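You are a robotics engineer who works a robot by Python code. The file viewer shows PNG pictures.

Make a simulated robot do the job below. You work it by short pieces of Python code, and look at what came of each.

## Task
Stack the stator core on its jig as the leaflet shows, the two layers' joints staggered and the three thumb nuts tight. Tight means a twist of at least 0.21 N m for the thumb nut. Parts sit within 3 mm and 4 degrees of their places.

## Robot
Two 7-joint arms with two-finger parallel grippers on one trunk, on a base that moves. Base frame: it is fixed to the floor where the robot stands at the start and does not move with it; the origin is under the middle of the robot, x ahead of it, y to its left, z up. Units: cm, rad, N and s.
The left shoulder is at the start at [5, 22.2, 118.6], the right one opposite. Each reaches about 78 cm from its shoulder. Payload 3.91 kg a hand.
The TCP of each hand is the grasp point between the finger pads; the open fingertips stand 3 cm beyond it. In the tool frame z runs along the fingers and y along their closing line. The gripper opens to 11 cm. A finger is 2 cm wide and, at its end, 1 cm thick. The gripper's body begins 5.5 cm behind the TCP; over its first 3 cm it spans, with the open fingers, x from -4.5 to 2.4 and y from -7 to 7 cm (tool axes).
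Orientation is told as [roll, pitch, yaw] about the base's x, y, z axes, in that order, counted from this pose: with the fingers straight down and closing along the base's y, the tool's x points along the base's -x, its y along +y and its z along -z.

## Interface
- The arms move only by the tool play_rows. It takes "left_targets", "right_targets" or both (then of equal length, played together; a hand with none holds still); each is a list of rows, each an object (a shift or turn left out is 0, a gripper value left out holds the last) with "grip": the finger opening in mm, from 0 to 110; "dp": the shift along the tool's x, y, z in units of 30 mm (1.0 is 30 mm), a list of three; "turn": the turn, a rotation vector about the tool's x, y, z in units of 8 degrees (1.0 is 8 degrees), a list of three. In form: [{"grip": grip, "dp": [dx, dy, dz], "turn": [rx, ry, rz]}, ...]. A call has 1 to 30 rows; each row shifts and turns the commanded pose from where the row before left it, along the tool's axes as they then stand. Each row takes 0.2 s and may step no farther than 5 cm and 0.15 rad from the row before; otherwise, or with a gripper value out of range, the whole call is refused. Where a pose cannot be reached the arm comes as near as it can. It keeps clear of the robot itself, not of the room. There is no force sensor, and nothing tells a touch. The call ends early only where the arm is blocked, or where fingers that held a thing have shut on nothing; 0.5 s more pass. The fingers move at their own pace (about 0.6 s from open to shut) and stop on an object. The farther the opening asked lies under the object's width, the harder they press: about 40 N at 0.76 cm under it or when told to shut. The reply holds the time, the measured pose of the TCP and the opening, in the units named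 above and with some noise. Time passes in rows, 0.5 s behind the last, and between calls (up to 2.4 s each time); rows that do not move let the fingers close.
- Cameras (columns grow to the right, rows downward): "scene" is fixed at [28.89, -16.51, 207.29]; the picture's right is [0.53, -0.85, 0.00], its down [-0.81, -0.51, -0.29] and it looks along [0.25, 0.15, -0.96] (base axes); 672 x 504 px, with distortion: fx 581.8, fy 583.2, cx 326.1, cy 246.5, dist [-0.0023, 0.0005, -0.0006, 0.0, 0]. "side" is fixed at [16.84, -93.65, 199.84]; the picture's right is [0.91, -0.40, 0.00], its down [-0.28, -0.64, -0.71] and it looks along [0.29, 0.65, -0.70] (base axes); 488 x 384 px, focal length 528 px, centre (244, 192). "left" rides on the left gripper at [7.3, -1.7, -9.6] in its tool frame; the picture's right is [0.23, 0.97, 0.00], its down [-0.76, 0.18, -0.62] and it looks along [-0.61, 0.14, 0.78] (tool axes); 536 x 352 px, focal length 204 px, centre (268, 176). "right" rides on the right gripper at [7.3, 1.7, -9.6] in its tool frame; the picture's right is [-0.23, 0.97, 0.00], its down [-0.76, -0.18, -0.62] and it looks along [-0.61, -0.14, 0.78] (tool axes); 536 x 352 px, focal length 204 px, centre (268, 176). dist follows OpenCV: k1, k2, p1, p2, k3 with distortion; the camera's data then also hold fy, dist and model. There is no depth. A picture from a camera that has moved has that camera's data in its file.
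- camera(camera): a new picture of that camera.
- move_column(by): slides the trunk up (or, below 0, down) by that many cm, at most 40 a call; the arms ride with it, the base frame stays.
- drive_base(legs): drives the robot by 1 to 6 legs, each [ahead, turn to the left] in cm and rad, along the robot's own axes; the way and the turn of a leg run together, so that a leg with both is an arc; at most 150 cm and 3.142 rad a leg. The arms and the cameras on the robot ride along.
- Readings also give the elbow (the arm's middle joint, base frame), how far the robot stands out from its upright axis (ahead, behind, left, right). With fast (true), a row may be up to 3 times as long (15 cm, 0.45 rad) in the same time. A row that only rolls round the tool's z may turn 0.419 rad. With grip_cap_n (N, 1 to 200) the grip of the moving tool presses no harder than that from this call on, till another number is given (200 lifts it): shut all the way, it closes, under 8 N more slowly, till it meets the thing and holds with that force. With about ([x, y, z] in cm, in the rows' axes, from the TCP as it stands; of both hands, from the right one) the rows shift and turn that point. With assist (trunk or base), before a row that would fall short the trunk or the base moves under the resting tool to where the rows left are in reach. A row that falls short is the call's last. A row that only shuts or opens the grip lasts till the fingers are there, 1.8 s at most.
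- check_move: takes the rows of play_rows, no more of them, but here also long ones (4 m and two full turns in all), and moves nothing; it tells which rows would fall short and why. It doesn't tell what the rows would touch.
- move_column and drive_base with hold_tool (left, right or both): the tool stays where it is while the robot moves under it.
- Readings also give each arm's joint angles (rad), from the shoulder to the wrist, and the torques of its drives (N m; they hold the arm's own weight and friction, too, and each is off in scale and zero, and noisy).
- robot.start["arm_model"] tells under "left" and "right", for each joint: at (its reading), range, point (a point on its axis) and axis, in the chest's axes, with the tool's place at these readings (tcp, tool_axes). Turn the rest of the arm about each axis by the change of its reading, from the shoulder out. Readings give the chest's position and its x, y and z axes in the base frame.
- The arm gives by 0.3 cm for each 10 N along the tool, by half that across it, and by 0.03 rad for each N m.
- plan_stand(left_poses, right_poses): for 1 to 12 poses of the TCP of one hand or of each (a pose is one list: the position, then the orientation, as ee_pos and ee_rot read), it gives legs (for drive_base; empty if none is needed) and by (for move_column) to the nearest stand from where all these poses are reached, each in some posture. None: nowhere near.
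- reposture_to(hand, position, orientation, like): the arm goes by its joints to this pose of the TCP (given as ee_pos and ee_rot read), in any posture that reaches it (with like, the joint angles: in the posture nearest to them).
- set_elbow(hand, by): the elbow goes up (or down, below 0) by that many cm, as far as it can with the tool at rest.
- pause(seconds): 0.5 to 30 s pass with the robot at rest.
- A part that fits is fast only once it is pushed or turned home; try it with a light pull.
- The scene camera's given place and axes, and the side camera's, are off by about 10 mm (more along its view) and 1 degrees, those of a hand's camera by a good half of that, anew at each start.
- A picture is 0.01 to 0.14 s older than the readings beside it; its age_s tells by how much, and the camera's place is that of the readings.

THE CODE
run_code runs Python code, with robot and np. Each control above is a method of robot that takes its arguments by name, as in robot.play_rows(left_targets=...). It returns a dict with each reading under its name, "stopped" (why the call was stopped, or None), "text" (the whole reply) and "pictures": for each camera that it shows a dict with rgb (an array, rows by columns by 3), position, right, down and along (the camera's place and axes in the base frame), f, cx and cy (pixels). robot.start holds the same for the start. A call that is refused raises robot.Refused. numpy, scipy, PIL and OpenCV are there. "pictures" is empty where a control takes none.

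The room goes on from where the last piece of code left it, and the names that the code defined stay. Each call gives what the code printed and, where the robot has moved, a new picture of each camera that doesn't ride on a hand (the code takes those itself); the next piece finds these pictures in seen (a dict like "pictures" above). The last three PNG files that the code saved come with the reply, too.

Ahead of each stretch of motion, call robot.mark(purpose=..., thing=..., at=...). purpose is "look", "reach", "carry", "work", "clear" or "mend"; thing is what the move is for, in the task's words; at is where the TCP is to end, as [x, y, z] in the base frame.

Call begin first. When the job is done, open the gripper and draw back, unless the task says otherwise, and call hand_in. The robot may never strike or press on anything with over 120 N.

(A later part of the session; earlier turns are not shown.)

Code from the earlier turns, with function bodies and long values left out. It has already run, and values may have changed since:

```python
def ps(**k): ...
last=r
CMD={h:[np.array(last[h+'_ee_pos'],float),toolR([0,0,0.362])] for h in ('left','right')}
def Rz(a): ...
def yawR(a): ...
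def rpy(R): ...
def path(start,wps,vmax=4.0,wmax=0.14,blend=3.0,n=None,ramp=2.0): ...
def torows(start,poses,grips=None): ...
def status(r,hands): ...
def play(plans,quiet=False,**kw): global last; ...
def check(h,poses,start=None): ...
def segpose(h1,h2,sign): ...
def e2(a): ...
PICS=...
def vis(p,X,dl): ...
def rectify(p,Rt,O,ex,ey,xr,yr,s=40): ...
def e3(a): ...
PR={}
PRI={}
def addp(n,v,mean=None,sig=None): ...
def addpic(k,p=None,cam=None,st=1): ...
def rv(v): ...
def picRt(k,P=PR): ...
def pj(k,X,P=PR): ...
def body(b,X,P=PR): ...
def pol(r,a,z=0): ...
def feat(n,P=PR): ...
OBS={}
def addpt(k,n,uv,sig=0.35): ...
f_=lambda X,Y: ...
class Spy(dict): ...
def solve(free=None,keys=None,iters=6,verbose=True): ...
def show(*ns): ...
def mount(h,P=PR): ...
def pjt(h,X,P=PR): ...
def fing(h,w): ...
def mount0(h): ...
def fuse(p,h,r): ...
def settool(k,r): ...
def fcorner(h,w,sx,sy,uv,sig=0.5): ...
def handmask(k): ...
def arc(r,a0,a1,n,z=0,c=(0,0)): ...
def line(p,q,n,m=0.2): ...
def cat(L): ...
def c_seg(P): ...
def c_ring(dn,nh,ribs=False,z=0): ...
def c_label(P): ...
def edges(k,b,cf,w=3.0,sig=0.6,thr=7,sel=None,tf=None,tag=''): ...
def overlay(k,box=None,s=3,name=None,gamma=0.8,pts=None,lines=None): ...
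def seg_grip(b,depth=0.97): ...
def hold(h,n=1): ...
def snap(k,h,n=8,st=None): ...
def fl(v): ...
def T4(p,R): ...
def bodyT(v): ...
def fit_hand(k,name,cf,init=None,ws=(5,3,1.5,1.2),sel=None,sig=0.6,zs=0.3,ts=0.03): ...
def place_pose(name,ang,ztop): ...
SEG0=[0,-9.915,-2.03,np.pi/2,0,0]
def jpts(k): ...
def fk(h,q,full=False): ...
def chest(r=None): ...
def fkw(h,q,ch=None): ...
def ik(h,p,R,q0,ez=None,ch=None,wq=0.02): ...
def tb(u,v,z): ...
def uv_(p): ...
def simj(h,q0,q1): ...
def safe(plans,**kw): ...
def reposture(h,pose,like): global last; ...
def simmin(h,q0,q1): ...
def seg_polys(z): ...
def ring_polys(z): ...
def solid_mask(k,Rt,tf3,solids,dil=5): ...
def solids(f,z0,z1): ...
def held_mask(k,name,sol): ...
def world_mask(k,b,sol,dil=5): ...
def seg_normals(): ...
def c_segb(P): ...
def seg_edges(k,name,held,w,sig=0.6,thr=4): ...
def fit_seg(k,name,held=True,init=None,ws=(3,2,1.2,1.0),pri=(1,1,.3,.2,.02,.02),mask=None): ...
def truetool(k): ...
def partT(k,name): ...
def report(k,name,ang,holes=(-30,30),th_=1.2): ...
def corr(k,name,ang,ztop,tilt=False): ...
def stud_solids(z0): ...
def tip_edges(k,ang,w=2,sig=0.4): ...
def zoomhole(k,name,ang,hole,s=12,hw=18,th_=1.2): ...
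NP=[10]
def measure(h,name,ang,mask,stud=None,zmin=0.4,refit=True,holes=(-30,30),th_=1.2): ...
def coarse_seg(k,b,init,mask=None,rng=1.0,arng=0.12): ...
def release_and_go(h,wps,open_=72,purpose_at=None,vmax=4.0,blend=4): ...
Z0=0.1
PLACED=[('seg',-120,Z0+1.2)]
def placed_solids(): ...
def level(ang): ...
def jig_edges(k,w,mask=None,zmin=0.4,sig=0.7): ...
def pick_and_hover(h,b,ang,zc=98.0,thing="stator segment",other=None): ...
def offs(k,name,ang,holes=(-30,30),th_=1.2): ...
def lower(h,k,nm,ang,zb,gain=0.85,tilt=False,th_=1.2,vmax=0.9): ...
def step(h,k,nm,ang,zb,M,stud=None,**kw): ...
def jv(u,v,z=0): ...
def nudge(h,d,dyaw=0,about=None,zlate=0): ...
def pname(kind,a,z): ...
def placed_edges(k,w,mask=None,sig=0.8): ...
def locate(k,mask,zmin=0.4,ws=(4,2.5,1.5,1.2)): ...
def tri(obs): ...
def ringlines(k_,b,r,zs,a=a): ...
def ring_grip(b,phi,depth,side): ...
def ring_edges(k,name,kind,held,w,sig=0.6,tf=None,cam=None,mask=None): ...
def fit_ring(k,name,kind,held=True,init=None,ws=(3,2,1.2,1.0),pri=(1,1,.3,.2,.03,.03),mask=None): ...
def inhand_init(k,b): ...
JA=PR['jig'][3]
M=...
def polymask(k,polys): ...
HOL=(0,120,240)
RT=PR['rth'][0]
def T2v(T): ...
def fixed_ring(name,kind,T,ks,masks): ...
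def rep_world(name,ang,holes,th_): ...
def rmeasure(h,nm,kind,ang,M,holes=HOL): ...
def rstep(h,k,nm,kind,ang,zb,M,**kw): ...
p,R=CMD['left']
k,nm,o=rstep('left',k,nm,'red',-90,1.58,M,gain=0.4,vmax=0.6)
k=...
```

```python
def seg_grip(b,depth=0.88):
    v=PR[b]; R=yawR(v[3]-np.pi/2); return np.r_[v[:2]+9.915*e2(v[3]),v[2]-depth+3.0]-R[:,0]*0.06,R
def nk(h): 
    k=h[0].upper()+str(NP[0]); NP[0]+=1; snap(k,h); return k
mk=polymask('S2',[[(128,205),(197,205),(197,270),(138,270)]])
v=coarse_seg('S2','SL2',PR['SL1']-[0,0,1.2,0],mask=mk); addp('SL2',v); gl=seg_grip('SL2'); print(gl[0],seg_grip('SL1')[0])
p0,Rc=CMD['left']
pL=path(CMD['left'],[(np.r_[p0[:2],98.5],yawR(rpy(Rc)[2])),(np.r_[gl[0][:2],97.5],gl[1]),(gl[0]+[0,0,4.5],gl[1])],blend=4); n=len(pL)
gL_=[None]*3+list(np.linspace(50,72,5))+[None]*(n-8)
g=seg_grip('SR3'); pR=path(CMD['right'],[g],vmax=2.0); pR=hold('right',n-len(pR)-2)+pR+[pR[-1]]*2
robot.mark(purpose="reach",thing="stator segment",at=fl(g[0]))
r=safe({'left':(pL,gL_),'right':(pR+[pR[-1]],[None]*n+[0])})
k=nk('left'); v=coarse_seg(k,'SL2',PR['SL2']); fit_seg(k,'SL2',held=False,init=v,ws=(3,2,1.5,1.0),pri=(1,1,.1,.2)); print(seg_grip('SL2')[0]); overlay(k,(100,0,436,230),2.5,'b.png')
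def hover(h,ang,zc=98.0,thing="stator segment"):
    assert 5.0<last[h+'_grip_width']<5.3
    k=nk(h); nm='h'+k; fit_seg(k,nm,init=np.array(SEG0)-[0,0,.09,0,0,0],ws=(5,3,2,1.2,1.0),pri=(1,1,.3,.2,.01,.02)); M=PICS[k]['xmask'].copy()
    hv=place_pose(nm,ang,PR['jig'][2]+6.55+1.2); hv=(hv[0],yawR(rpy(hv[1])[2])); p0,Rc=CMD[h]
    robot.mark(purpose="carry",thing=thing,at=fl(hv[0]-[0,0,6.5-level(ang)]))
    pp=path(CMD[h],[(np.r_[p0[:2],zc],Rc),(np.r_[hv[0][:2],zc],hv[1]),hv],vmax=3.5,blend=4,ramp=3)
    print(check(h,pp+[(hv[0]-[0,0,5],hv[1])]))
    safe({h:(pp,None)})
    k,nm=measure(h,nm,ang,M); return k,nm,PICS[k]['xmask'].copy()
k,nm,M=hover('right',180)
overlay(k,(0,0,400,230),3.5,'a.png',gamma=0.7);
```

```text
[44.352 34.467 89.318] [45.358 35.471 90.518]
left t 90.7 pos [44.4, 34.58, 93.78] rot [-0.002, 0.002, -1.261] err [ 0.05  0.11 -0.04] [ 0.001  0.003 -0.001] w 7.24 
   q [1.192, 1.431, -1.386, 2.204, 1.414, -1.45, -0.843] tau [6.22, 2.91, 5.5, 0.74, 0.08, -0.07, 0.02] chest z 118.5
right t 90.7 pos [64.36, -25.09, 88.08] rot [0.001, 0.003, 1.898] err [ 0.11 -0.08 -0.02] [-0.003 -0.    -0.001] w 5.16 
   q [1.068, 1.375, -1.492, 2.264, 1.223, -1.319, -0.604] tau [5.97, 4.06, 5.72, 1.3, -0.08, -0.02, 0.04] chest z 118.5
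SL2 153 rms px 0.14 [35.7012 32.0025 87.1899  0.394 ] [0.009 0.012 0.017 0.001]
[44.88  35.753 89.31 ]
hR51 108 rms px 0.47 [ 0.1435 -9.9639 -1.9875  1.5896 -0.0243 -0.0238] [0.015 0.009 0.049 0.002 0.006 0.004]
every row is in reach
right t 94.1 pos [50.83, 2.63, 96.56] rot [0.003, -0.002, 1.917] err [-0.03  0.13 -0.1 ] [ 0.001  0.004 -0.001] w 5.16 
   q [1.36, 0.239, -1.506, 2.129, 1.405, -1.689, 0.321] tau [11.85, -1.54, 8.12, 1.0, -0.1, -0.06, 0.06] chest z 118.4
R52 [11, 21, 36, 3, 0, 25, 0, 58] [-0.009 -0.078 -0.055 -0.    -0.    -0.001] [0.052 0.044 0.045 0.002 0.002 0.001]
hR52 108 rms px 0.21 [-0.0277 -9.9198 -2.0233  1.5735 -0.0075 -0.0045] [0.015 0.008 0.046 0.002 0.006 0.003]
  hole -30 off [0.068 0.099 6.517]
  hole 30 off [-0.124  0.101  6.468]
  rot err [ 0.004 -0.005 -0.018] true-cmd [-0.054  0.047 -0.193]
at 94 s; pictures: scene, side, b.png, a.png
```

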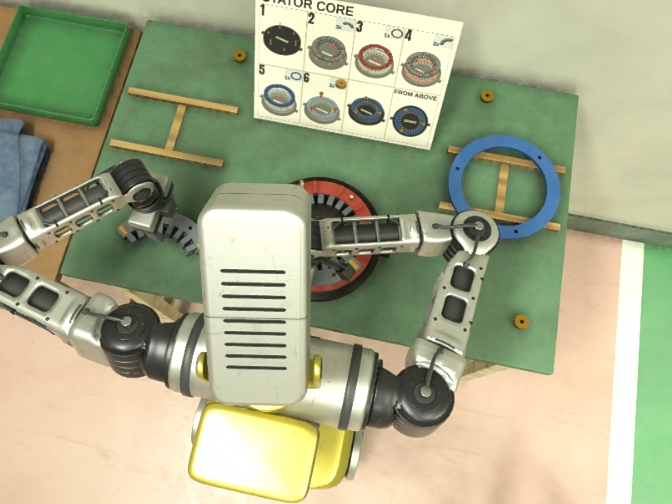

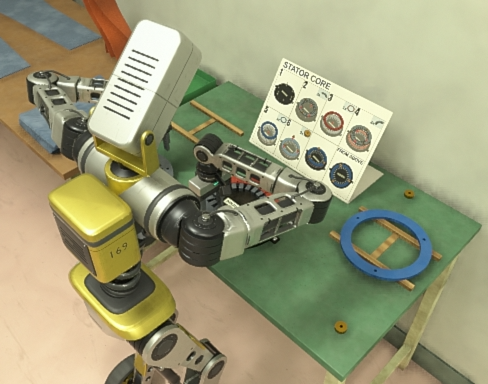

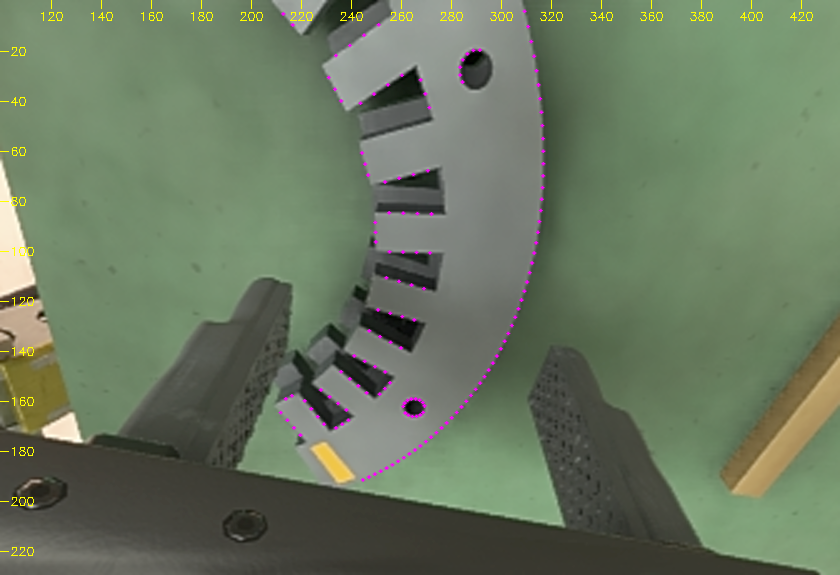

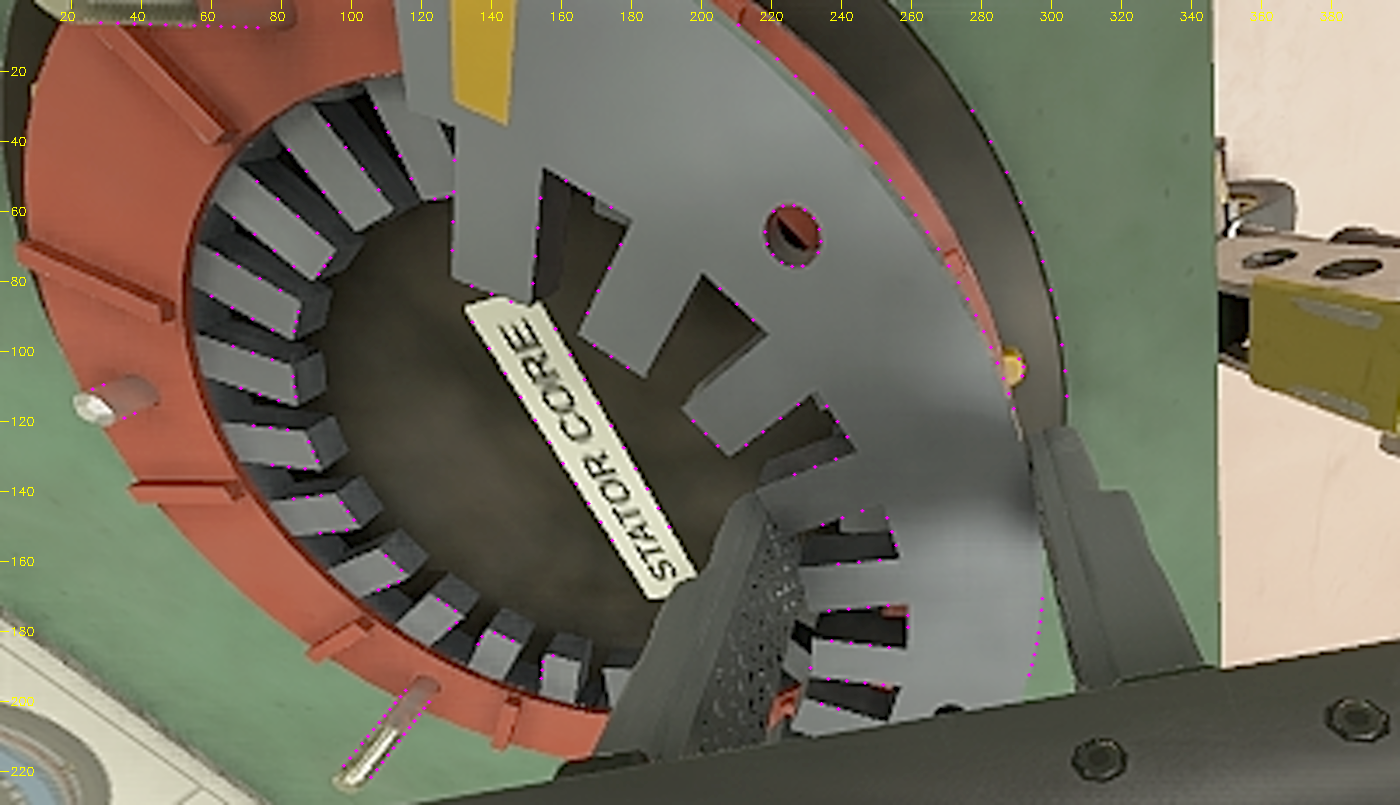

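```python
fit_seg('R51','hR51',init=PR['hR52'],ws=(1.5,1.2,1.0),pri=(1,1,.3,.2,.01,.02))
def insert(h,k,nm,ang,M,si,gates,maxn=12):
    o=offs(k,nm,ang); pre=False; n=0
    for (idx,gz,stop_before) in gates:
        idx=[si] if idx=='stud' else [1-si] if idx=='pin' else [0,1]; pre=0
        while o[idx,2].max()>gz-0.1:
            n+=1
            if n>maxn: print('TOO MANY'); return k,nm,o,False
            z=o[idx,2].max(); e=o[idx,:2].mean(0); tl=abs(o[0,2]-o[1,2])>0.07
            if z>gz+0.3 and stop_before:
                print('> approach',gz); k,nm,_,o=step(h,k,nm,ang,gz+0.1,M,None,gain=0.75,tilt=tl)
            elif pre==0:
                print('> cross',gz); k,nm,_,o=step(h,k,nm,ang,gz-0.24,M,None,gain=0.9 if gz>5 else 0.6,tilt=tl,vmax=0.6); pre=1
            elif np.linalg.norm(e)<0.04 and pre<3 and z<gz-0.02:
                print('> on'); nudge(h,jv(*(-0.5*e),-0.1),zlate=-0.08); k,nm=measure(h,nm,ang,M); o=offs(k,nm,ang); pre+=1
            else:
                print('> sweep'); d=-e/np.linalg.norm(e)*(np.linalg.norm(e)+0.03); p,R=CMD[h]; dz=-0.05 if pre<3 else 0
                safe({h:([(p+jv(*(d/2),dz),R),(p+jv(*d,dz),R)],None)}); k,nm=measure(h,nm,ang,M); o=offs(k,nm,ang); pre+=1
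            if abs(o[0,2]-o[1,2])>0.35: print('TILTED'); return k,nm,o,False
    return k,nm,o,True
GATES=[('stud',6.1,False),('stud',3.89,True),('pin',2.92,False)]
k,nm,o,ok=insert('right',k,nm,180,M,0,GATES)
if ok: k,nm,_,o=step('right',k,nm,180,1.9-0.2,M,None,gain=0.5)
overlay(k,(0,0,400,230),3.5,'a.png',gamma=0.7);
```

```text
hR51 98 rms px 0.14 [-0.0306 -9.9267 -2.0588  1.5734 -0.0032 -0.0041] [0.016 0.009 0.046 0.002 0.006 0.003]
> cross 6.1
right t 95.2 pos [50.9, 2.44, 95.96] rot [-0.004, -0.003, 1.934] err [-0.02  0.02 -0.07] [ 0.004 -0.003  0.   ] w 5.16 
   q [1.351, 0.25, -1.518, 2.138, 1.386, -1.681, 0.302] tau [11.36, -0.35, 8.32, 1.79, -0.02, -0.12, 0.1] chest z 118.4
R53 [9, 23, 40, 3, 0, 26, 0, 61] [-0.01  -0.069 -0.031  0.     0.     0.   ] [0.05  0.041 0.045 0.002 0.002 0.001]
hR53 109 rms px 0.16 [-0.0245 -9.9221 -2.0618  1.5739 -0.0029 -0.0042] [0.015 0.008 0.046 0.002 0.006 0.003]
  hole -30 off [-0.014 -0.08   6.013]
  hole 30 off [-0.007 -0.08   5.947]
  rot err [ 0.006 -0.007  0.001] true-cmd [-0.046 -0.053 -0.082]
  -> 5.859999999999999 OK
> sweep
right t 95.9 pos [50.79, 2.57, 95.85] rot [-0.002, -0.001, 1.934] err [-0.11  0.04 -0.13] [ 0.002 -0.002  0.   ] w 5.16 
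   q [1.351, 0.243, -1.52, 2.129, 1.384, -1.679, 0.298] tau [11.92, -1.34, 8.4, 1.05, -0.08, 0.04, 0.09] chest z 118.39
R54 [12, 22, 34, 3, 0, 26, 0, 59] [ 0.051 -0.038 -0.019 -0.    -0.001 -0.001] [0.05  0.047 0.043 0.002 0.002 0.001]
hR54 106 rms px 0.17 [-0.03   -9.9275 -2.0658  1.5733 -0.0027 -0.0047] [0.016 0.008 0.046 0.002 0.006 0.003]
  hole -30 off [0.023 0.052 5.919]
  hole 30 off [0.024 0.052 5.858]
  rot err [ 0.005 -0.006  0.   ] true-cmd [-0.043 -0.026 -0.122]
> approach 3.89
right t 97.3 pos [50.9, 2.46, 94.05] rot [0.0, -0.003, 1.938] err [ 0.   -0.03 -0.03] [0.003 0.001 0.005] w 5.16 
   q [1.319, 0.253, -1.56, 2.121, 1.333, -1.651, 0.281] tau [12.0, -0.06, 8.61, 1.38, -0.27, -0.13, 0.11] chest z 118.4
R55 [10, 25, 31, 2, 0, 35, 0, 63] [-0.001 -0.066 -0.052  0.001 -0.001 -0.003] [0.043 0.038 0.041 0.002 0.002 0.001]
hR55 108 rms px 0.14 [-0.031  -9.9247 -2.0725  1.5733 -0.0013 -0.0036] [0.015 0.008 0.045 0.002 0.006 0.003]
  hole -30 off [ 0.044 -0.06   4.087]
  hole 30 off [ 0.066 -0.06   4.016]
  rot err [ 0.006 -0.003  0.002] true-cmd [ 0.039 -0.08  -0.068]
  -> 3.99 OK
> cross 3.89
right t 98.1 pos [50.87, 2.51, 93.82] rot [0.0, -0.001, 1.928] err [ 0.02 -0.01  0.14] [ 0.005  0.    -0.004] w 5.16 
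   q [1.314, 0.25, -1.562, 2.115, 1.328, -1.649, 0.288] tau [10.37, -0.31, 6.93, 1.42, -0.24, -0.01, 0.1] chest z 118.41
R56 [12, 25, 28, 3, 0, 36, 0, 61] [ 0.037  0.02  -0.007 -0.001 -0.001  0.001] [0.042 0.039 0.038 0.002 0.002 0.001]
hR56 109 rms px 0.15 [-0.0291 -9.9251 -2.0836  1.5737  0.0001 -0.0044] [0.015 0.008 0.045 0.002 0.006 0.003]
  hole -30 off [0.089 0.036 3.884]
  hole 30 off [0.048 0.036 3.844]
  rot err [ 0.004 -0.    -0.004] true-cmd [ 0.06  -0.005  0.143]
  -> 3.6500000000000004 BLOCKED
> sweep
right t 98.7 pos [50.91, 2.52, 93.77] rot [-0.001, 0.0, 1.925] err [0.15 0.08 0.14] [ 0.005 -0.001 -0.007] w 5.16 
   q [1.312, 0.25, -1.566, 2.117, 1.325, -1.649, 0.295] tau [9.96, -1.8, 6.52, 2.16, 0.38, -0.21, 0.05] chest z 118.4
R57 [9, 25, 26, 2, 0, 37, 0, 60] [-0.007  0.003 -0.065  0.001 -0.     0.001] [0.041 0.038 0.041 0.002 0.002 0.001]
hR57 107 rms px 0.13 [-0.0522 -9.9274 -2.0989  1.5723  0.0012 -0.0247] [0.015 0.008 0.046 0.002 0.006 0.003]
  hole -30 off [0.092 0.054 3.889]
  hole 30 off [-0.007  0.058  3.6  ]
  rot err [ 0.026 -0.001 -0.009] true-cmd [0.121 0.068 0.079]
> sweep
right t 99.4 pos [50.86, 2.44, 93.51] rot [-0.002, 0.001, 1.926] err [ 0.18  0.11 -0.07] [ 0.004 -0.002 -0.006] w 5.16 
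   q [1.311, 0.248, -1.571, 2.122, 1.319, -1.649, 0.302] tau [10.21, -1.03, 6.97, 3.34, 0.97, -0.54, -0.21] chest z 118.39
R58 [8, 25, 23, 1, 0, 35, 0, 60] [-0.048 -0.021  0.014 -0.001 -0.    -0.002] [0.041 0.039 0.044 0.002 0.002 0.001]
hR58 105 rms px 0.13 [-0.0483 -9.9303 -2.106   1.5726  0.0014 -0.0266] [0.015 0.008 0.046 0.002 0.006 0.004]
  hole -30 off [-0.044 -0.008  3.692]
  hole 30 off [-0.151 -0.004  3.43 ]
  rot err [ 0.024 -0.001 -0.01 ] true-cmd [ 0.093  0.077 -0.05 ]
> cross 2.92
right t 100.4 pos [50.79, 2.47, 92.84] rot [-0.004, 0.022, 1.933] err [0.08 0.07 0.14] [-0.001 -0.007 -0.005] w 5.16 
   q [1.304, 0.236, -1.588, 2.101, 1.311, -1.653, 0.29] tau [10.35, -2.11, 6.49, 2.7, 0.75, 0.04, 0.06] chest z 118.4
R59 [11, 25, 27, 0, 0, 39, 0, 59] [ 0.009  0.006  0.011  0.003  0.002 -0.001] [0.038 0.037 0.038 0.002 0.002 0.001]
hR59 108 rms px 0.14 [-0.0457 -9.9298 -2.1106  1.5729  0.0023 -0.0249] [0.015 0.008 0.046 0.002 0.006 0.004]
  hole -30 off [-0.061  0.004  2.93 ]
  hole 30 off [-0.082  0.005  2.868]
  rot err [ 0.006  0.    -0.002] true-cmd [0.057 0.08  0.166]
  -> 2.6799999999999997 BLOCKED
> sweep
right t 100.9 pos [50.89, 2.48, 92.71] rot [0.002, 0.015, 1.936] err [0.07 0.05 0.06] [ 0.003  0.001 -0.002] w 5.16 
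   q [1.3, 0.241, -1.592, 2.101, 1.306, -1.644, 0.284] tau [10.1, -0.55, 6.78, 3.12, 0.55, -0.4, 0.02] chest z 118.39
R60 [11, 25, 27, 0, 0, 40, 0, 56] [-0.047 -0.025 -0.087 -0.    -0.001  0.   ] [0.036 0.037 0.037 0.002 0.002 0.001]
hR60 106 rms px 0.13 [-0.0455 -9.9293 -2.1093  1.5728  0.0023 -0.0247] [0.015 0.008 0.046 0.002 0.006 0.004]
  hole -30 off [-0.067 -0.012  2.696]
  hole 30 off [-0.048 -0.011  2.605]
  rot err [0.008 0.003 0.002] true-cmd [-0.019  0.028 -0.033]
right t 101.9 pos [50.75, 2.36, 92.2] rot [-0.002, 0.015, 1.934] err [-0.09 -0.09  0.51] [ 0.004 -0.003 -0.003] w 5.16 
   q [1.29, 0.241, -1.604, 2.096, 1.286, -1.637, 0.281] tau [8.13, -0.31, 3.96, 1.6, 0.32, -0.24, 0.02] chest z 118.42
R61 [12, 26, 24, 0, 0, 39, 0, 57] [ 0.046  0.075 -0.135  0.    -0.001  0.002] [0.035 0.036 0.035 0.002 0.002 0.001]
hR61 108 rms px 0.18 [-0.021  -9.9308 -2.085   1.5747 -0.0021 -0.0201] [0.015 0.008 0.046 0.002 0.006 0.003]
  hole -30 off [-0.067 -0.019  2.081]
  hole 30 off [-0.025 -0.018  2.035]
  rot err [ 0.004 -0.005  0.004] true-cmd [-0.044 -0.     0.344]
  -> 1.7 BLOCKED
at 102 s; pictures: scene, side, a.png
```

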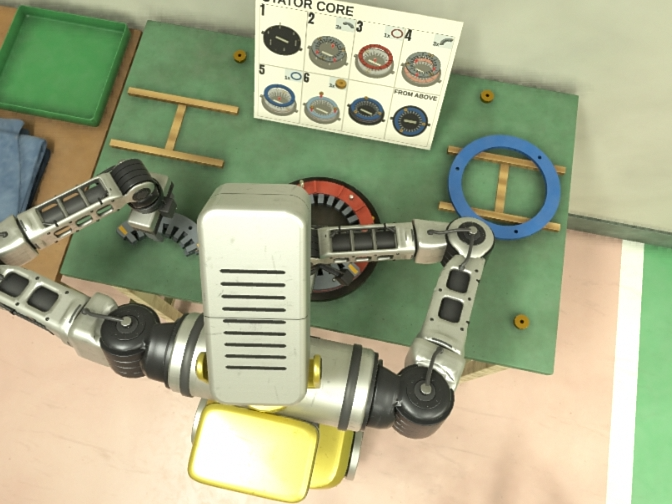

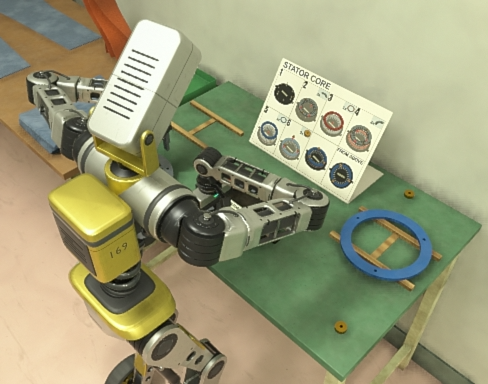

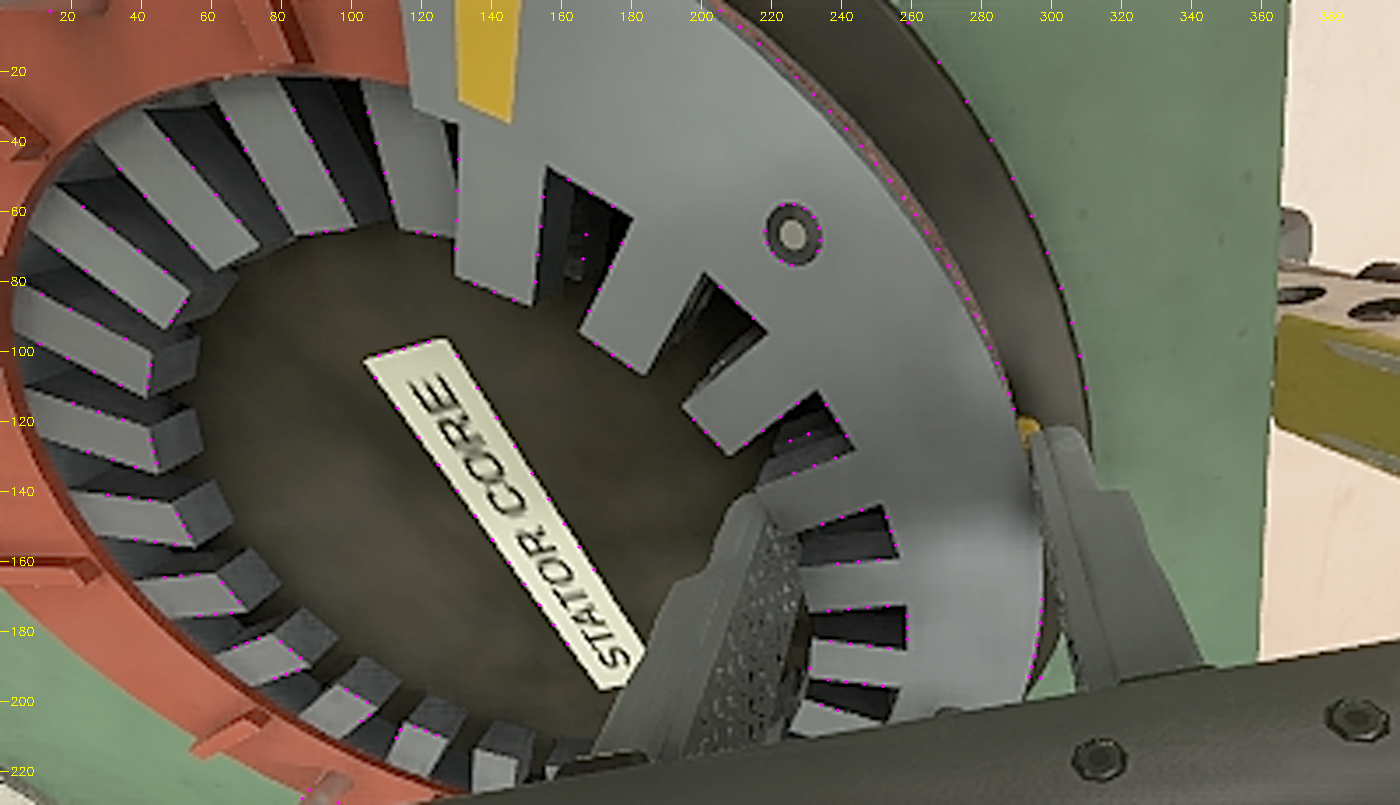

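```python
PLACED[3]=('red',-90,Z0+1.9); PLACED.append(('seg',180,Z0+3.1))
gb=ring_grip('blue',90,0.72,-1); print(uv_(gb[0]),np.degrees(rpy(gb[1])[2]-JA))
p0,Rc=CMD['right']
pR,gR_=release_and_go('right',[(np.r_[p0[:2],98.5],yawR(rpy(Rc)[2])),(np.r_[gb[0][:2],97.5],gb[1]),(gb[0]+[0,0,4.5],gb[1])]); n=len(pR)
pR[0]=(pR[0][0]+[0,0,0.1],pR[0][1])
gR_=[72]+[None]*4+list(np.linspace(67,47,5))+[None]*(n-10)
g=seg_grip('SL2'); pL=path(CMD['left'],[(g[0]+[0,0,2],g[1]),g],vmax=2.0); pL=hold('left',n-len(pL)-2)+pL+[pL[-1]]*2
robot.mark(purpose="clear",thing="stator segment",at=fl(np.r_[p0[:2],98.5]))
safe({'right':(pR[:1],gR_[:1])},quiet=True)
robot.mark(purpose="reach",thing="stator segment",at=fl(g[0]))
r=safe({'right':(pR[1:],gR_[1:]),'left':(pL[1:]+[pL[-1]],[None]*(n-1)+[0])})
KBL=nk('right'); fit_ring(KBL,'blueb','blue',False,PR['blue'],ws=(5,3,2,1.2)); print(ring_grip('blueb',90,0.72,-1)[0],gb[0]); overlay(KBL,(0,0,400,240),2.5,'b.png')
def hover(h,ang,zc=98.0,thing="stator segment"):
    assert 5.0<last[h+'_grip_width']<5.3
    k=nk(h); nm='h'+k; fit_seg(k,nm,init=np.array(SEG0)-[0,0,.06,0,0,0],ws=(3,3,2,2,1.2,1.0),pri=(1,1,.3,.01,.005,.005)); M=PICS[k]['xmask'].copy()
    hv=place_pose(nm,ang,PR['jig'][2]+6.55+1.2); hv=(hv[0],yawR(rpy(hv[1])[2])); p0,Rc=CMD[h]
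    robot.mark(purpose="carry",thing=thing,at=fl(hv[0]-[0,0,6.5-level(ang)]))
    pp=path(CMD[h],[(np.r_[p0[:2],zc],Rc),(np.r_[hv[0][:2],zc],hv[1]),hv],vmax=3.5,blend=4,ramp=3)
    t=check(h,pp+[(hv[0]-[0,0,5],hv[1])]); assert t.startswith('every'),t
    safe({h:(pp,None)})
    k,nm=measure(h,nm,ang,M); return k,nm,PICS[k]['xmask'].copy()
k,nm,M=hover('left',-60)
overlay(k,(0,0,400,230),3.5,'a.png',gamma=0.7);
```

```text
[  9.154 -36.49   89.498] 79.96437645366153
right t 107.0 pos [81.74, -24.78, 93.95] rot [-0.003, -0.001, 1.763] err [ 0.01  0.09 -0.05] [ 0.002 -0.003  0.002] w 4.73 
   q [1.314, 1.094, -1.401, 1.592, 1.454, -1.511, -0.909] tau [10.96, 2.46, 6.82, 0.58, -0.04, 0.0, 0.07] chest z 118.55
left t 107.0 pos [44.9, 35.82, 89.24] rot [-0.002, 0.003, -1.174] err [ 0.02  0.07 -0.07] [0.002 0.003 0.003] w 5.16 
   q [1.101, 1.393, -1.436, 2.11, 1.33, -1.337, -0.796] tau [6.64, 3.73, 5.53, 1.26, 0.12, 0.03, 0.0] chest z 118.55
blueb (202, 86) rms px 0.11 [ 92.5597 -22.8964  87.1411   1.7604] [0.0075 0.0046 0.0081 0.0013]
[ 81.745 -24.91   89.421] [ 81.734 -24.869  89.498]
hL63 103 rms px 0.19 [-0.027  -9.8908 -2.0943  1.569   0.0008 -0.0012] [0.015 0.009 0.041 0.002 0.004 0.003]
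left t 111.1 pos [67.89, -0.35, 96.41] rot [0.002, -0.006, -2.25] err [ 0.06 -0.06 -0.1 ] [-0.006  0.002  0.001] w 5.16 
   q [1.436, -0.014, -1.499, 1.365, 1.428, -1.611, -1.241] tau [15.04, -0.95, 8.46, 1.09, 0.1, -0.05, 0.01] chest z 118.31
L64 [5, 36, 14, 0, 0, 5, 22, 5, 74] [-0.194 -0.038  0.05   0.001 -0.007  0.   ] [0.035 0.059 0.038 0.002 0.002 0.001]
hL64 101 rms px 0.24 [-0.0266 -9.8911 -2.1083  1.5693  0.0035 -0.0012] [0.015 0.009 0.063 0.002 0.007 0.004]
  hole -30 off [-0.057 -0.102  6.503]
  hole 30 off [-0.061 -0.095  6.486]
  rot err [-0.009 -0.004  0.001] true-cmd [-0.038 -0.095 -0.064]
at 111 s; pictures: scene, side, b.png, a.png
```

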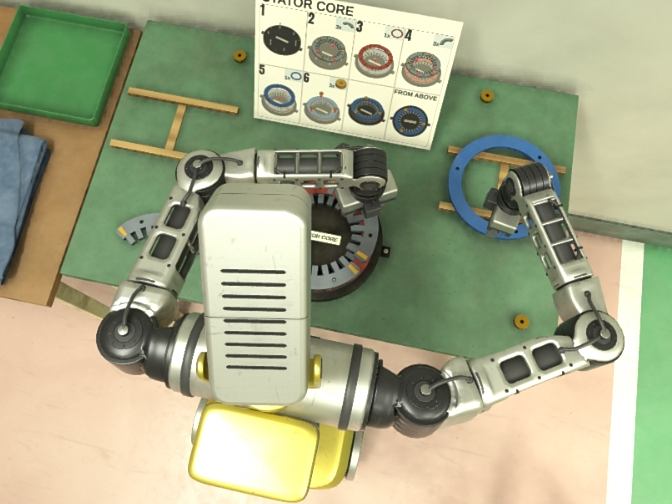

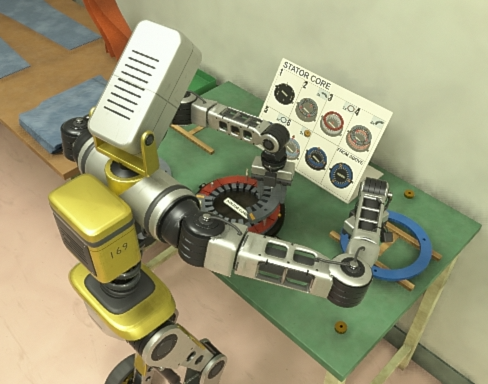

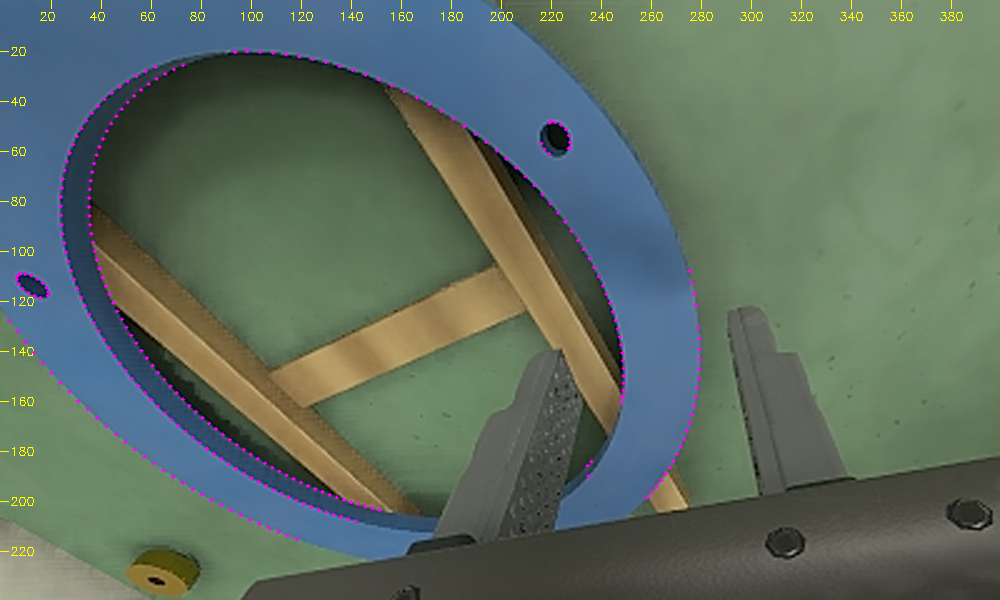

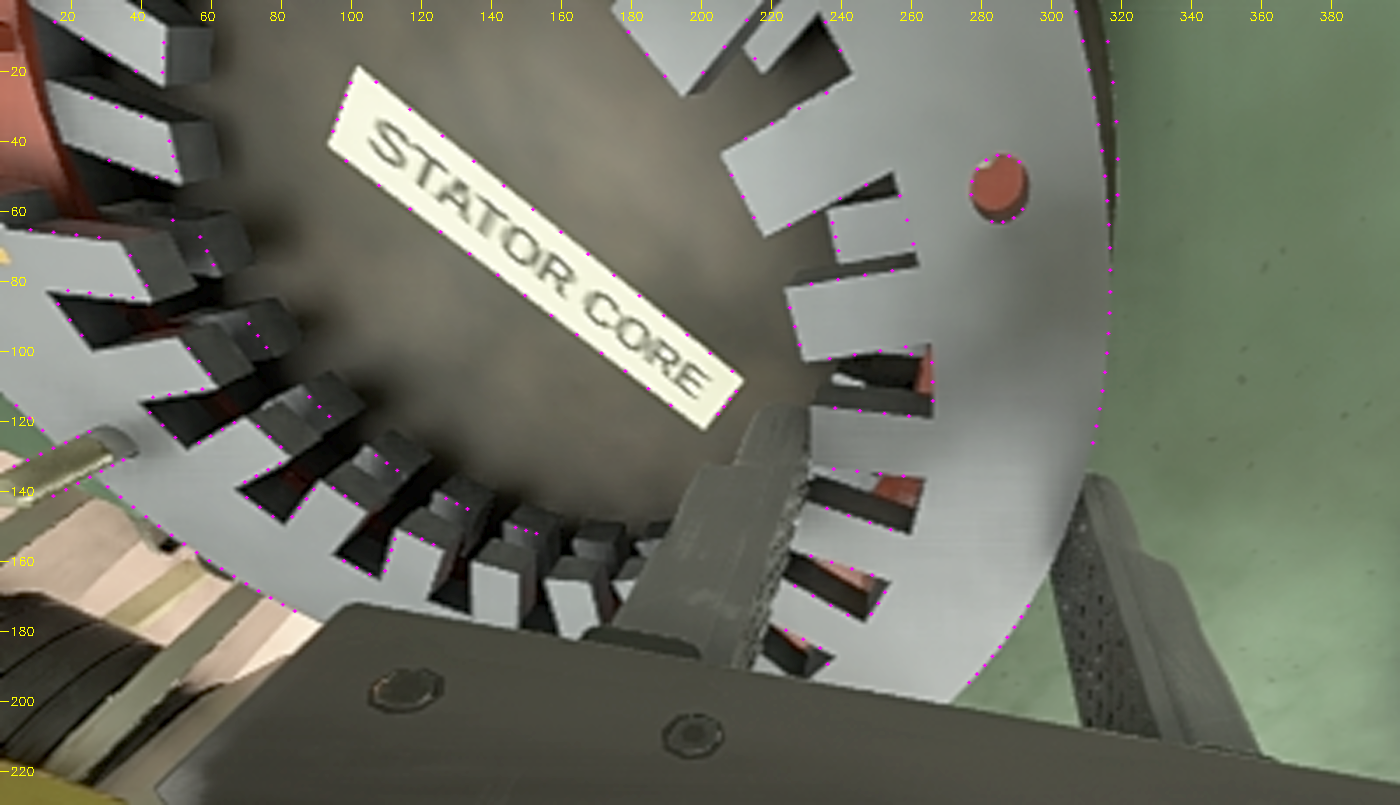

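```python
for key in [key for key in OBS if isinstance(key,tuple) and len(key)==3 and key[1]=='blueb']: OBS.pop(key)
PR.pop('blueb'); PRI.pop('blueb'); ring_edges(KBL,'blue','blue',False,2.5,sig=0.9); PRI['n_'+KBL]=(np.zeros(6),np.array([.12]*3+[.003]*3))
solve(iters=3); locate(k,M,ws=(1.5,1.2)); ring_edges(KBL,'blue','blue',False,1.2,sig=0.9); solve(iters=3)
show('jig','blue','bd','bth','cam_left','cam_right',*[n for n in PR if n[0]=='P']); report(k,nm,-60)
JA=PR['jig'][3]; JC=PR['jig'][:2].copy(); ZJ=PR['jig'][2]
k,nm,o,ok=insert('left',k,nm,-60,M,0,GATES)
if ok: k,nm,_,o=step('left',k,nm,-60,2.0-0.2,M,None,gain=0.5)
overlay(k,(0,0,400,230),3.5,'a.png',gamma=0.7);
```

```text
cost 1356.4 n 19245 it 2
L64 [4, 36, 14, 0, 0, 6, 24, 5, 74] [-0.063 -0.009  0.077 -0.    -0.002 -0.   ] [0.034 0.059 0.039 0.002 0.002 0.001]
cost 1352.3 n 19255 it 2
jig [60.1502  5.962  86.6918  0.3651] +- [0.026 0.026 0.04  0.001]
blue [ 92.5448 -22.848   87.2146   1.7605] +- [0.054 0.051 0.052 0.002]
bd [ 9.5729 12.4837] +- [0.013 0.017]
bth [1.0018] +- [0.014]
cam_left [-0.0431  0.5652 -0.0437 -0.0027  0.0074 -0.0086] +- [0.022 0.031 0.038 0.001 0.001 0.001]
cam_right [ 0.5419  0.3255 -0.5201  0.0014  0.0009  0.0053] +- [0.023 0.029 0.038 0.001 0.001 0.001]
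Pseg-120_13 [-0.0148  0.0401  1.2955 -2.0924] +- [0.006 0.005 0.012 0.001]
Pseg120_13 [-0.0401  0.0221  1.302   2.0947] +- [0.006 0.005 0.013 0.001]
Pseg0_13 [-0.0167 -0.0271  1.2858  0.0005] +- [0.01  0.006 0.014 0.001]
Pseg180_32 [-0.0521  0.0021  3.2786  3.1424] +- [0.03  0.023 0.032 0.002]
  hole -30 off [-0.    -0.128  6.561]
  hole 30 off [-0.005 -0.12   6.495]
  rot err [-0.009  0.002  0.001] true-cmd [ 0.042 -0.08  -0.011]
> cross 6.1
left t 112.1 pos [67.95, -0.19, 95.74] rot [-0.002, -0.003, -2.251] err [ 0.16 -0.   -0.1 ] [-0.001  0.003  0.   ] w 5.16 
   q [1.426, -0.014, -1.508, 1.363, 1.419, -1.604, -1.244] tau [15.18, -0.16, 8.13, 0.95, 0.06, -0.32, 0.01] chest z 118.31
L65 [8, 32, 13, 0, 0, 5, 25, 7, 67] [-0.077  0.048  0.099  0.001 -0.001  0.001] [0.033 0.057 0.034 0.002 0.002 0.001]
hL65 104 rms px 0.18 [-0.0127 -9.8888 -2.1208  1.5695  0.0045 -0.0029] [0.015 0.009 0.062 0.002 0.007 0.004]
  hole -30 off [0.078 0.072 5.899]
  hole 30 off [0.062 0.099 5.849]
  rot err [-0.005  0.003  0.003] true-cmd [0.079 0.026 0.003]
  -> 5.859999999999999 OK
> approach 3.89
left t 113.5 pos [67.81, -0.29, 93.83] rot [-0.002, -0.002, -2.249] err [ 0.05 -0.02 -0.13] [-0.     0.003  0.005] w 5.16 
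   q [1.393, -0.016, -1.531, 1.356, 1.389, -1.576, -1.243] tau [14.32, -2.03, 8.09, 1.48, 0.57, -0.18, -0.02] chest z 118.31
L66 [11, 31, 2, 0, 0, 3, 19, 1, 52] [-0.06   0.017  0.081  0.    -0.001 -0.   ] [0.028 0.058 0.029 0.002 0.002 0.002]
hL66 104 rms px 0.16 [-0.015  -9.8908 -2.1335  1.5689  0.0059 -0.0013] [0.015 0.009 0.061 0.002 0.007 0.004]
  hole -30 off [-0.069 -0.007  3.944]
  hole 30 off [-0.083  0.017  3.926]
  rot err [-0.004 -0.001  0.003] true-cmd [-0.004 -0.024 -0.052]
  -> 3.99 OK
> cross 3.89
left t 114.2 pos [67.9, -0.31, 93.79] rot [-0.001, -0.01, -2.257] err [ 0.09 -0.06  0.12] [-0.007  0.007 -0.002] w 5.16 
   q [1.388, -0.016, -1.527, 1.349, 1.393, -1.571, -1.262] tau [13.4, -2.06, 6.9, 1.22, 0.09, -0.03, 0.02] chest z 118.32
L67 [10, 31, 2, 0, 0, 3, 25, 1, 53] [-0.089  0.04   0.03   0.    -0.002 -0.001] [0.028 0.058 0.03  0.002 0.002 0.002]
hL67 104 rms px 0.16 [-0.0193 -9.8912 -2.1294  1.5687  0.0056 -0.0034] [0.015 0.009 0.061 0.002 0.007 0.004]
  hole -30 off [-0.071 -0.006  3.914]
  hole 30 off [-0.03  -0.079  3.788]
  rot err [-0.011  0.007 -0.008] true-cmd [ 0.003 -0.05   0.15 ]
  -> 3.6500000000000004 BLOCKED
> sweep
left t 114.7 pos [67.91, -0.3, 93.76] rot [0.001, -0.012, -2.256] err [ 0.01 -0.09  0.14] [-0.01   0.007 -0.001] w 5.16 
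   q [1.388, -0.014, -1.527, 1.351, 1.393, -1.571, -1.262] tau [13.94, 0.13, 6.66, 0.89, -0.4, -0.37, 0.03] chest z 118.31
L68 [10, 31, 2, 0, 0, 2, 19, 1, 54] [-0.074  0.048 -0.004 -0.    -0.001 -0.002] [0.028 0.058 0.03  0.002 0.002 0.002]
hL68 103 rms px 0.13 [-0.0261 -9.8899 -2.1356  1.5687  0.0061 -0.0141] [0.015 0.009 0.062 0.002 0.007 0.004]
  hole -30 off [-0.066  0.     3.927]
  hole 30 off [-0.028 -0.073  3.656]
  rot err [-0.018  0.018 -0.007] true-cmd [-0.082 -0.073  0.141]
> sweep
left t 115.2 pos [68.11, -0.17, 93.47] rot [-0.001, -0.008, -2.26] err [ 0.12  0.01 -0.1 ] [-0.006  0.006 -0.005] w 5.16 
   q [1.384, -0.017, -1.532, 1.342, 1.388, -1.567, -1.265] tau [16.05, -0.55, 7.81, 0.73, -0.53, -0.2, 0.09] chest z 118.3
L69 [11, 30, 1, 0, 0, 2, 21, 1, 50] [-0.168 -0.004 -0.015 -0.    -0.     0.   ] [0.028 0.056 0.029 0.002 0.002 0.002]
hL69 103 rms px 0.13 [-0.0235 -9.8898 -2.1473  1.569   0.0073 -0.0142] [0.015 0.009 0.062 0.002 0.007 0.004]
  hole -30 off [0.048 0.037 3.581]
  hole 30 off [ 0.09  -0.042  3.348]
  rot err [-0.015  0.016 -0.008] true-cmd [-0.077 -0.049 -0.136]
> cross 2.92
left t 116.5 pos [67.81, -0.17, 92.63] rot [-0.003, 0.009, -2.252] err [-0.12  0.06 -0.15] [-0.003  0.002 -0.002] w 5.16 
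   q [1.375, -0.023, -1.548, 1.342, 1.367, -1.559, -1.251] tau [15.71, -0.06, 8.03, 0.56, -0.56, 0.0, 0.1] chest z 118.31
L70 [11, 29, 0, 0, 0, 2, 11, 3, 43] [ 0.037 -0.011  0.145 -0.001  0.001 -0.   ] [0.027 0.052 0.028 0.002 0.002 0.002]
hL70 103 rms px 0.18 [-0.0215 -9.889  -2.1532  1.5692  0.0082 -0.0135] [0.015 0.009 0.062 0.002 0.007 0.004]
  hole -30 off [0.062 0.015 2.854]
  hole 30 off [0.069 0.002 2.8  ]
  rot err [-0.006  0.002 -0.001] true-cmd [-0.057 -0.029  0.01 ]
  -> 2.6799999999999997 OK
left t 117.5 pos [67.91, -0.17, 92.1] rot [-0.003, 0.01, -2.253] err [0.01 0.07 0.35] [-0.002  0.001 -0.003] w 5.16 
   q [1.363, -0.024, -1.555, 1.335, 1.356, -1.55, -1.255] tau [13.98, 0.01, 6.14, -0.02, -0.76, 0.07, 0.15] chest z 118.32
L71 [11, 29, 0, 0, 3, 0, 10, 1, 36] [-0.102 -0.035 -0.015 -0.    -0.002  0.001] [0.027 0.054 0.026 0.002 0.002 0.002]
hL71 102 rms px 0.13 [-0.022  -9.891  -2.1514  1.5688  0.0081 -0.008 ] [0.015 0.009 0.062 0.002 0.007 0.004]
  hole -30 off [0.068 0.042 2.121]
  hole 30 off [0.078 0.025 2.156]
  rot err [-0.003 -0.005 -0.002] true-cmd [-0.037  0.004  0.349]
  -> 1.8 BLOCKED
at 118 s; pictures: scene, side, a.png
```

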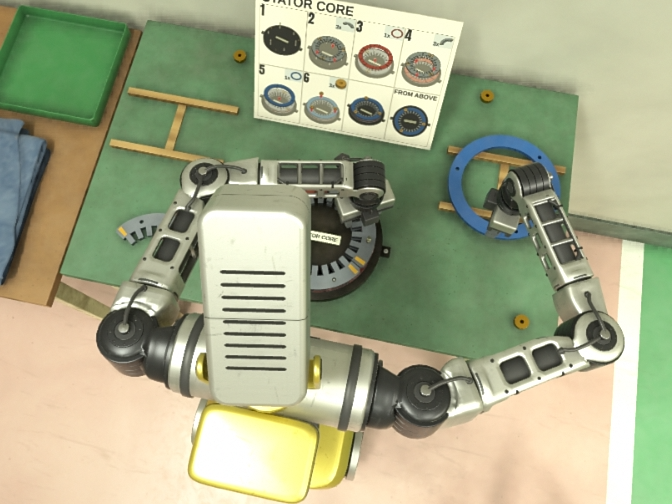

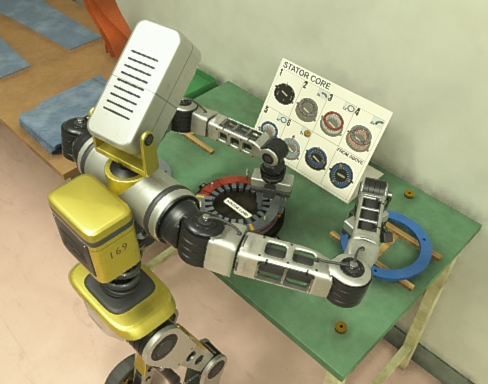

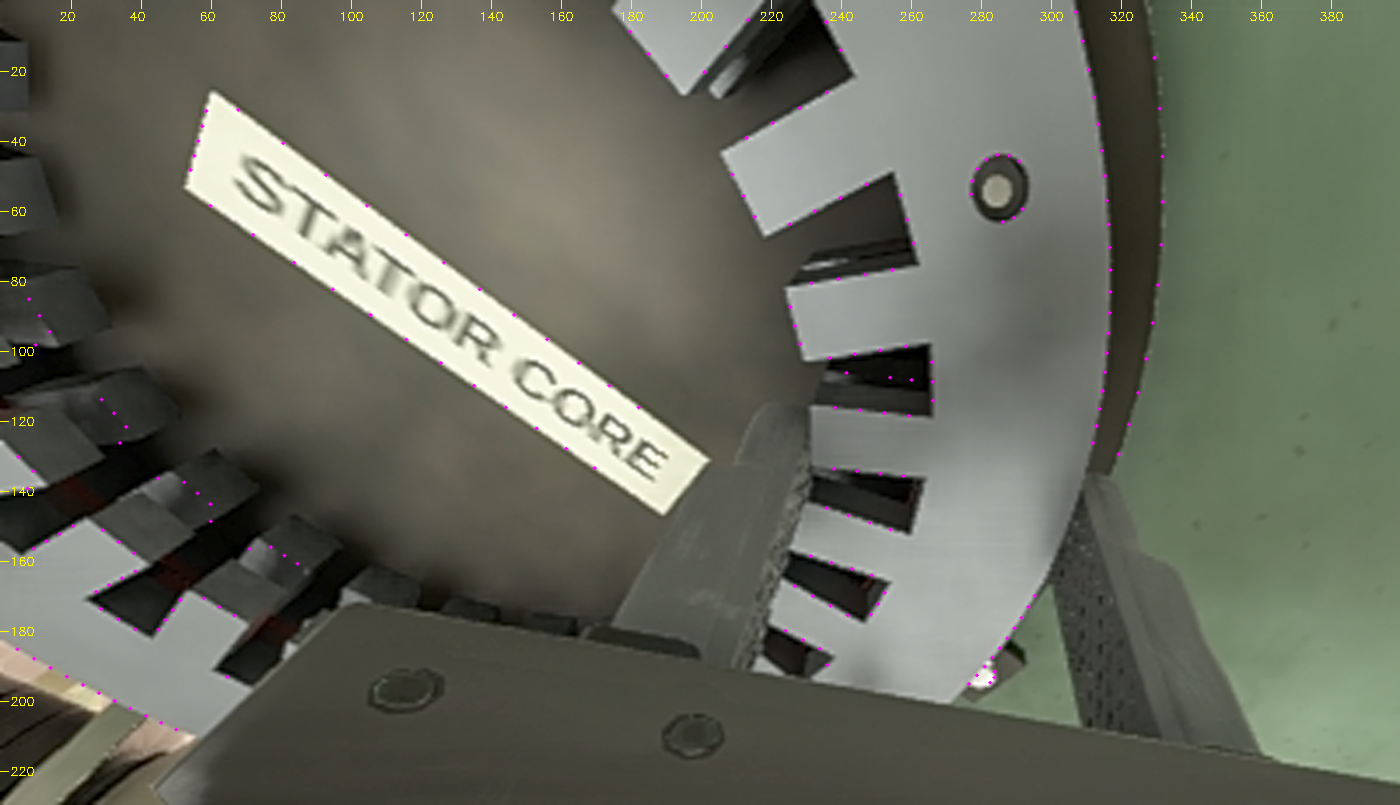

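```python
PLACED.append(('seg',-60,Z0+3.2))
addp('SL3',PR['SL2']+(PR['SL2']-PR['SL1'])); g=seg_grip('SL3'); print(g[0]); p0,Rc=CMD['left']
pL,gL_=release_and_go('left',[(np.r_[p0[:2],98.5],yawR(rpy(Rc)[2]+0.05)),(np.r_[g[0][:2],97.5],g[1]),(g[0]+[0,0,4.5],g[1])])
robot.mark(purpose="clear",thing="stator segment",at=fl(np.r_[p0[:2],98.5]))
safe({'left':(pL[:1],gL_[:1])},quiet=True)
robot.mark(purpose="reach",thing="stator segment",at=fl(g[0]))
safe({'left':(pL[1:],None)})
k=nk('left'); v=coarse_seg(k,'SL3',PR['SL3']); fit_seg(k,'SL3',held=False,init=v,ws=(3,2,1.5,1.0),pri=(1,1,.1,.2)); g2=seg_grip('SL3'); print(g2[0]); overlay(k,(100,0,436,230),2.5,'b.png')
rms=0.6*np.sqrt(np.mean(OBS[(k,'SL3','e')](PR)**2)); assert rms<0.3 and abs(PR['SL3'][2]-86.0)<0.15
pp=path(CMD['left'],[(g2[0]+[0,0,2],g2[1]),g2],vmax=2.5)
safe({'left':(pp+[pp[-1]]*2,[None]*(len(pp)+1)+[0])})
k,nm,M=hover('left',60)
overlay(k,(0,0,400,230),3.5,'a.png',gamma=0.7);
```

```text
[44.394 35.991 88.101]
left t 121.7 pos [44.41, 36.02, 92.37] rot [-0.003, 0.003, -1.215] err [ 0.02  0.03 -0.23] [ 0.002  0.004 -0.002] w 7.23 
   q [1.173, 1.435, -1.415, 2.15, 1.396, -1.405, -0.852] tau [6.11, 2.89, 5.59, 0.82, 0.0, -0.05, 0.04] chest z 118.5
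SL3 151 rms px 0.13 [35.1499 32.5662 85.8907  0.3611] [0.009 0.011 0.019 0.001]
[44.447 36.013 88.011]
left t 123.8 pos [44.44, 35.91, 88.13] rot [-0.002, 0.005, -1.21] err [-0.01 -0.1   0.12] [ 0.004  0.004 -0.   ] w 5.16 
   q [1.082, 1.395, -1.466, 2.1, 1.3, -1.295, -0.833] tau [4.47, 3.09, 3.82, 0.91, 0.02, 0.27, 0.05] chest z 118.5
hL73 100 rms px 0.12 [-0.1241 -9.8874 -2.0301  1.5703 -0.0002 -0.0019] [0.015 0.009 0.041 0.002 0.004 0.003]
left t 127.1 pos [61.71, 15.7, 96.15] rot [0.002, 0.004, -0.157] err [-0.12 -0.01 -0.32] [0.003 0.004 0.001] w 5.16 
   q [1.342, 0.529, -1.398, 1.803, 1.389, -1.672, 0.728] tau [14.46, 0.34, 8.59, 1.11, 0.16, 0.06, -0.03] chest z 118.53
L74 [1, 37, 12, 0, 12, 24, 5, 2, 13, 74] [ 0.013 -0.021  0.044 -0.    -0.004 -0.001] [0.041 0.043 0.034 0.002 0.002 0.001]
hL74 100 rms px 0.18 [-0.1159 -9.8858 -2.0057  1.5715 -0.0012 -0.0032] [0.015 0.009 0.063 0.002 0.007 0.004]
  hole -30 off [-0.048 -0.044  6.372]
  hole 30 off [-0.054 -0.055  6.334]
  rot err [-0.002 -0.003  0.001] true-cmd [-0.035 -0.068 -0.21 ]
at 127 s; pictures: scene, side, b.png, a.png
```

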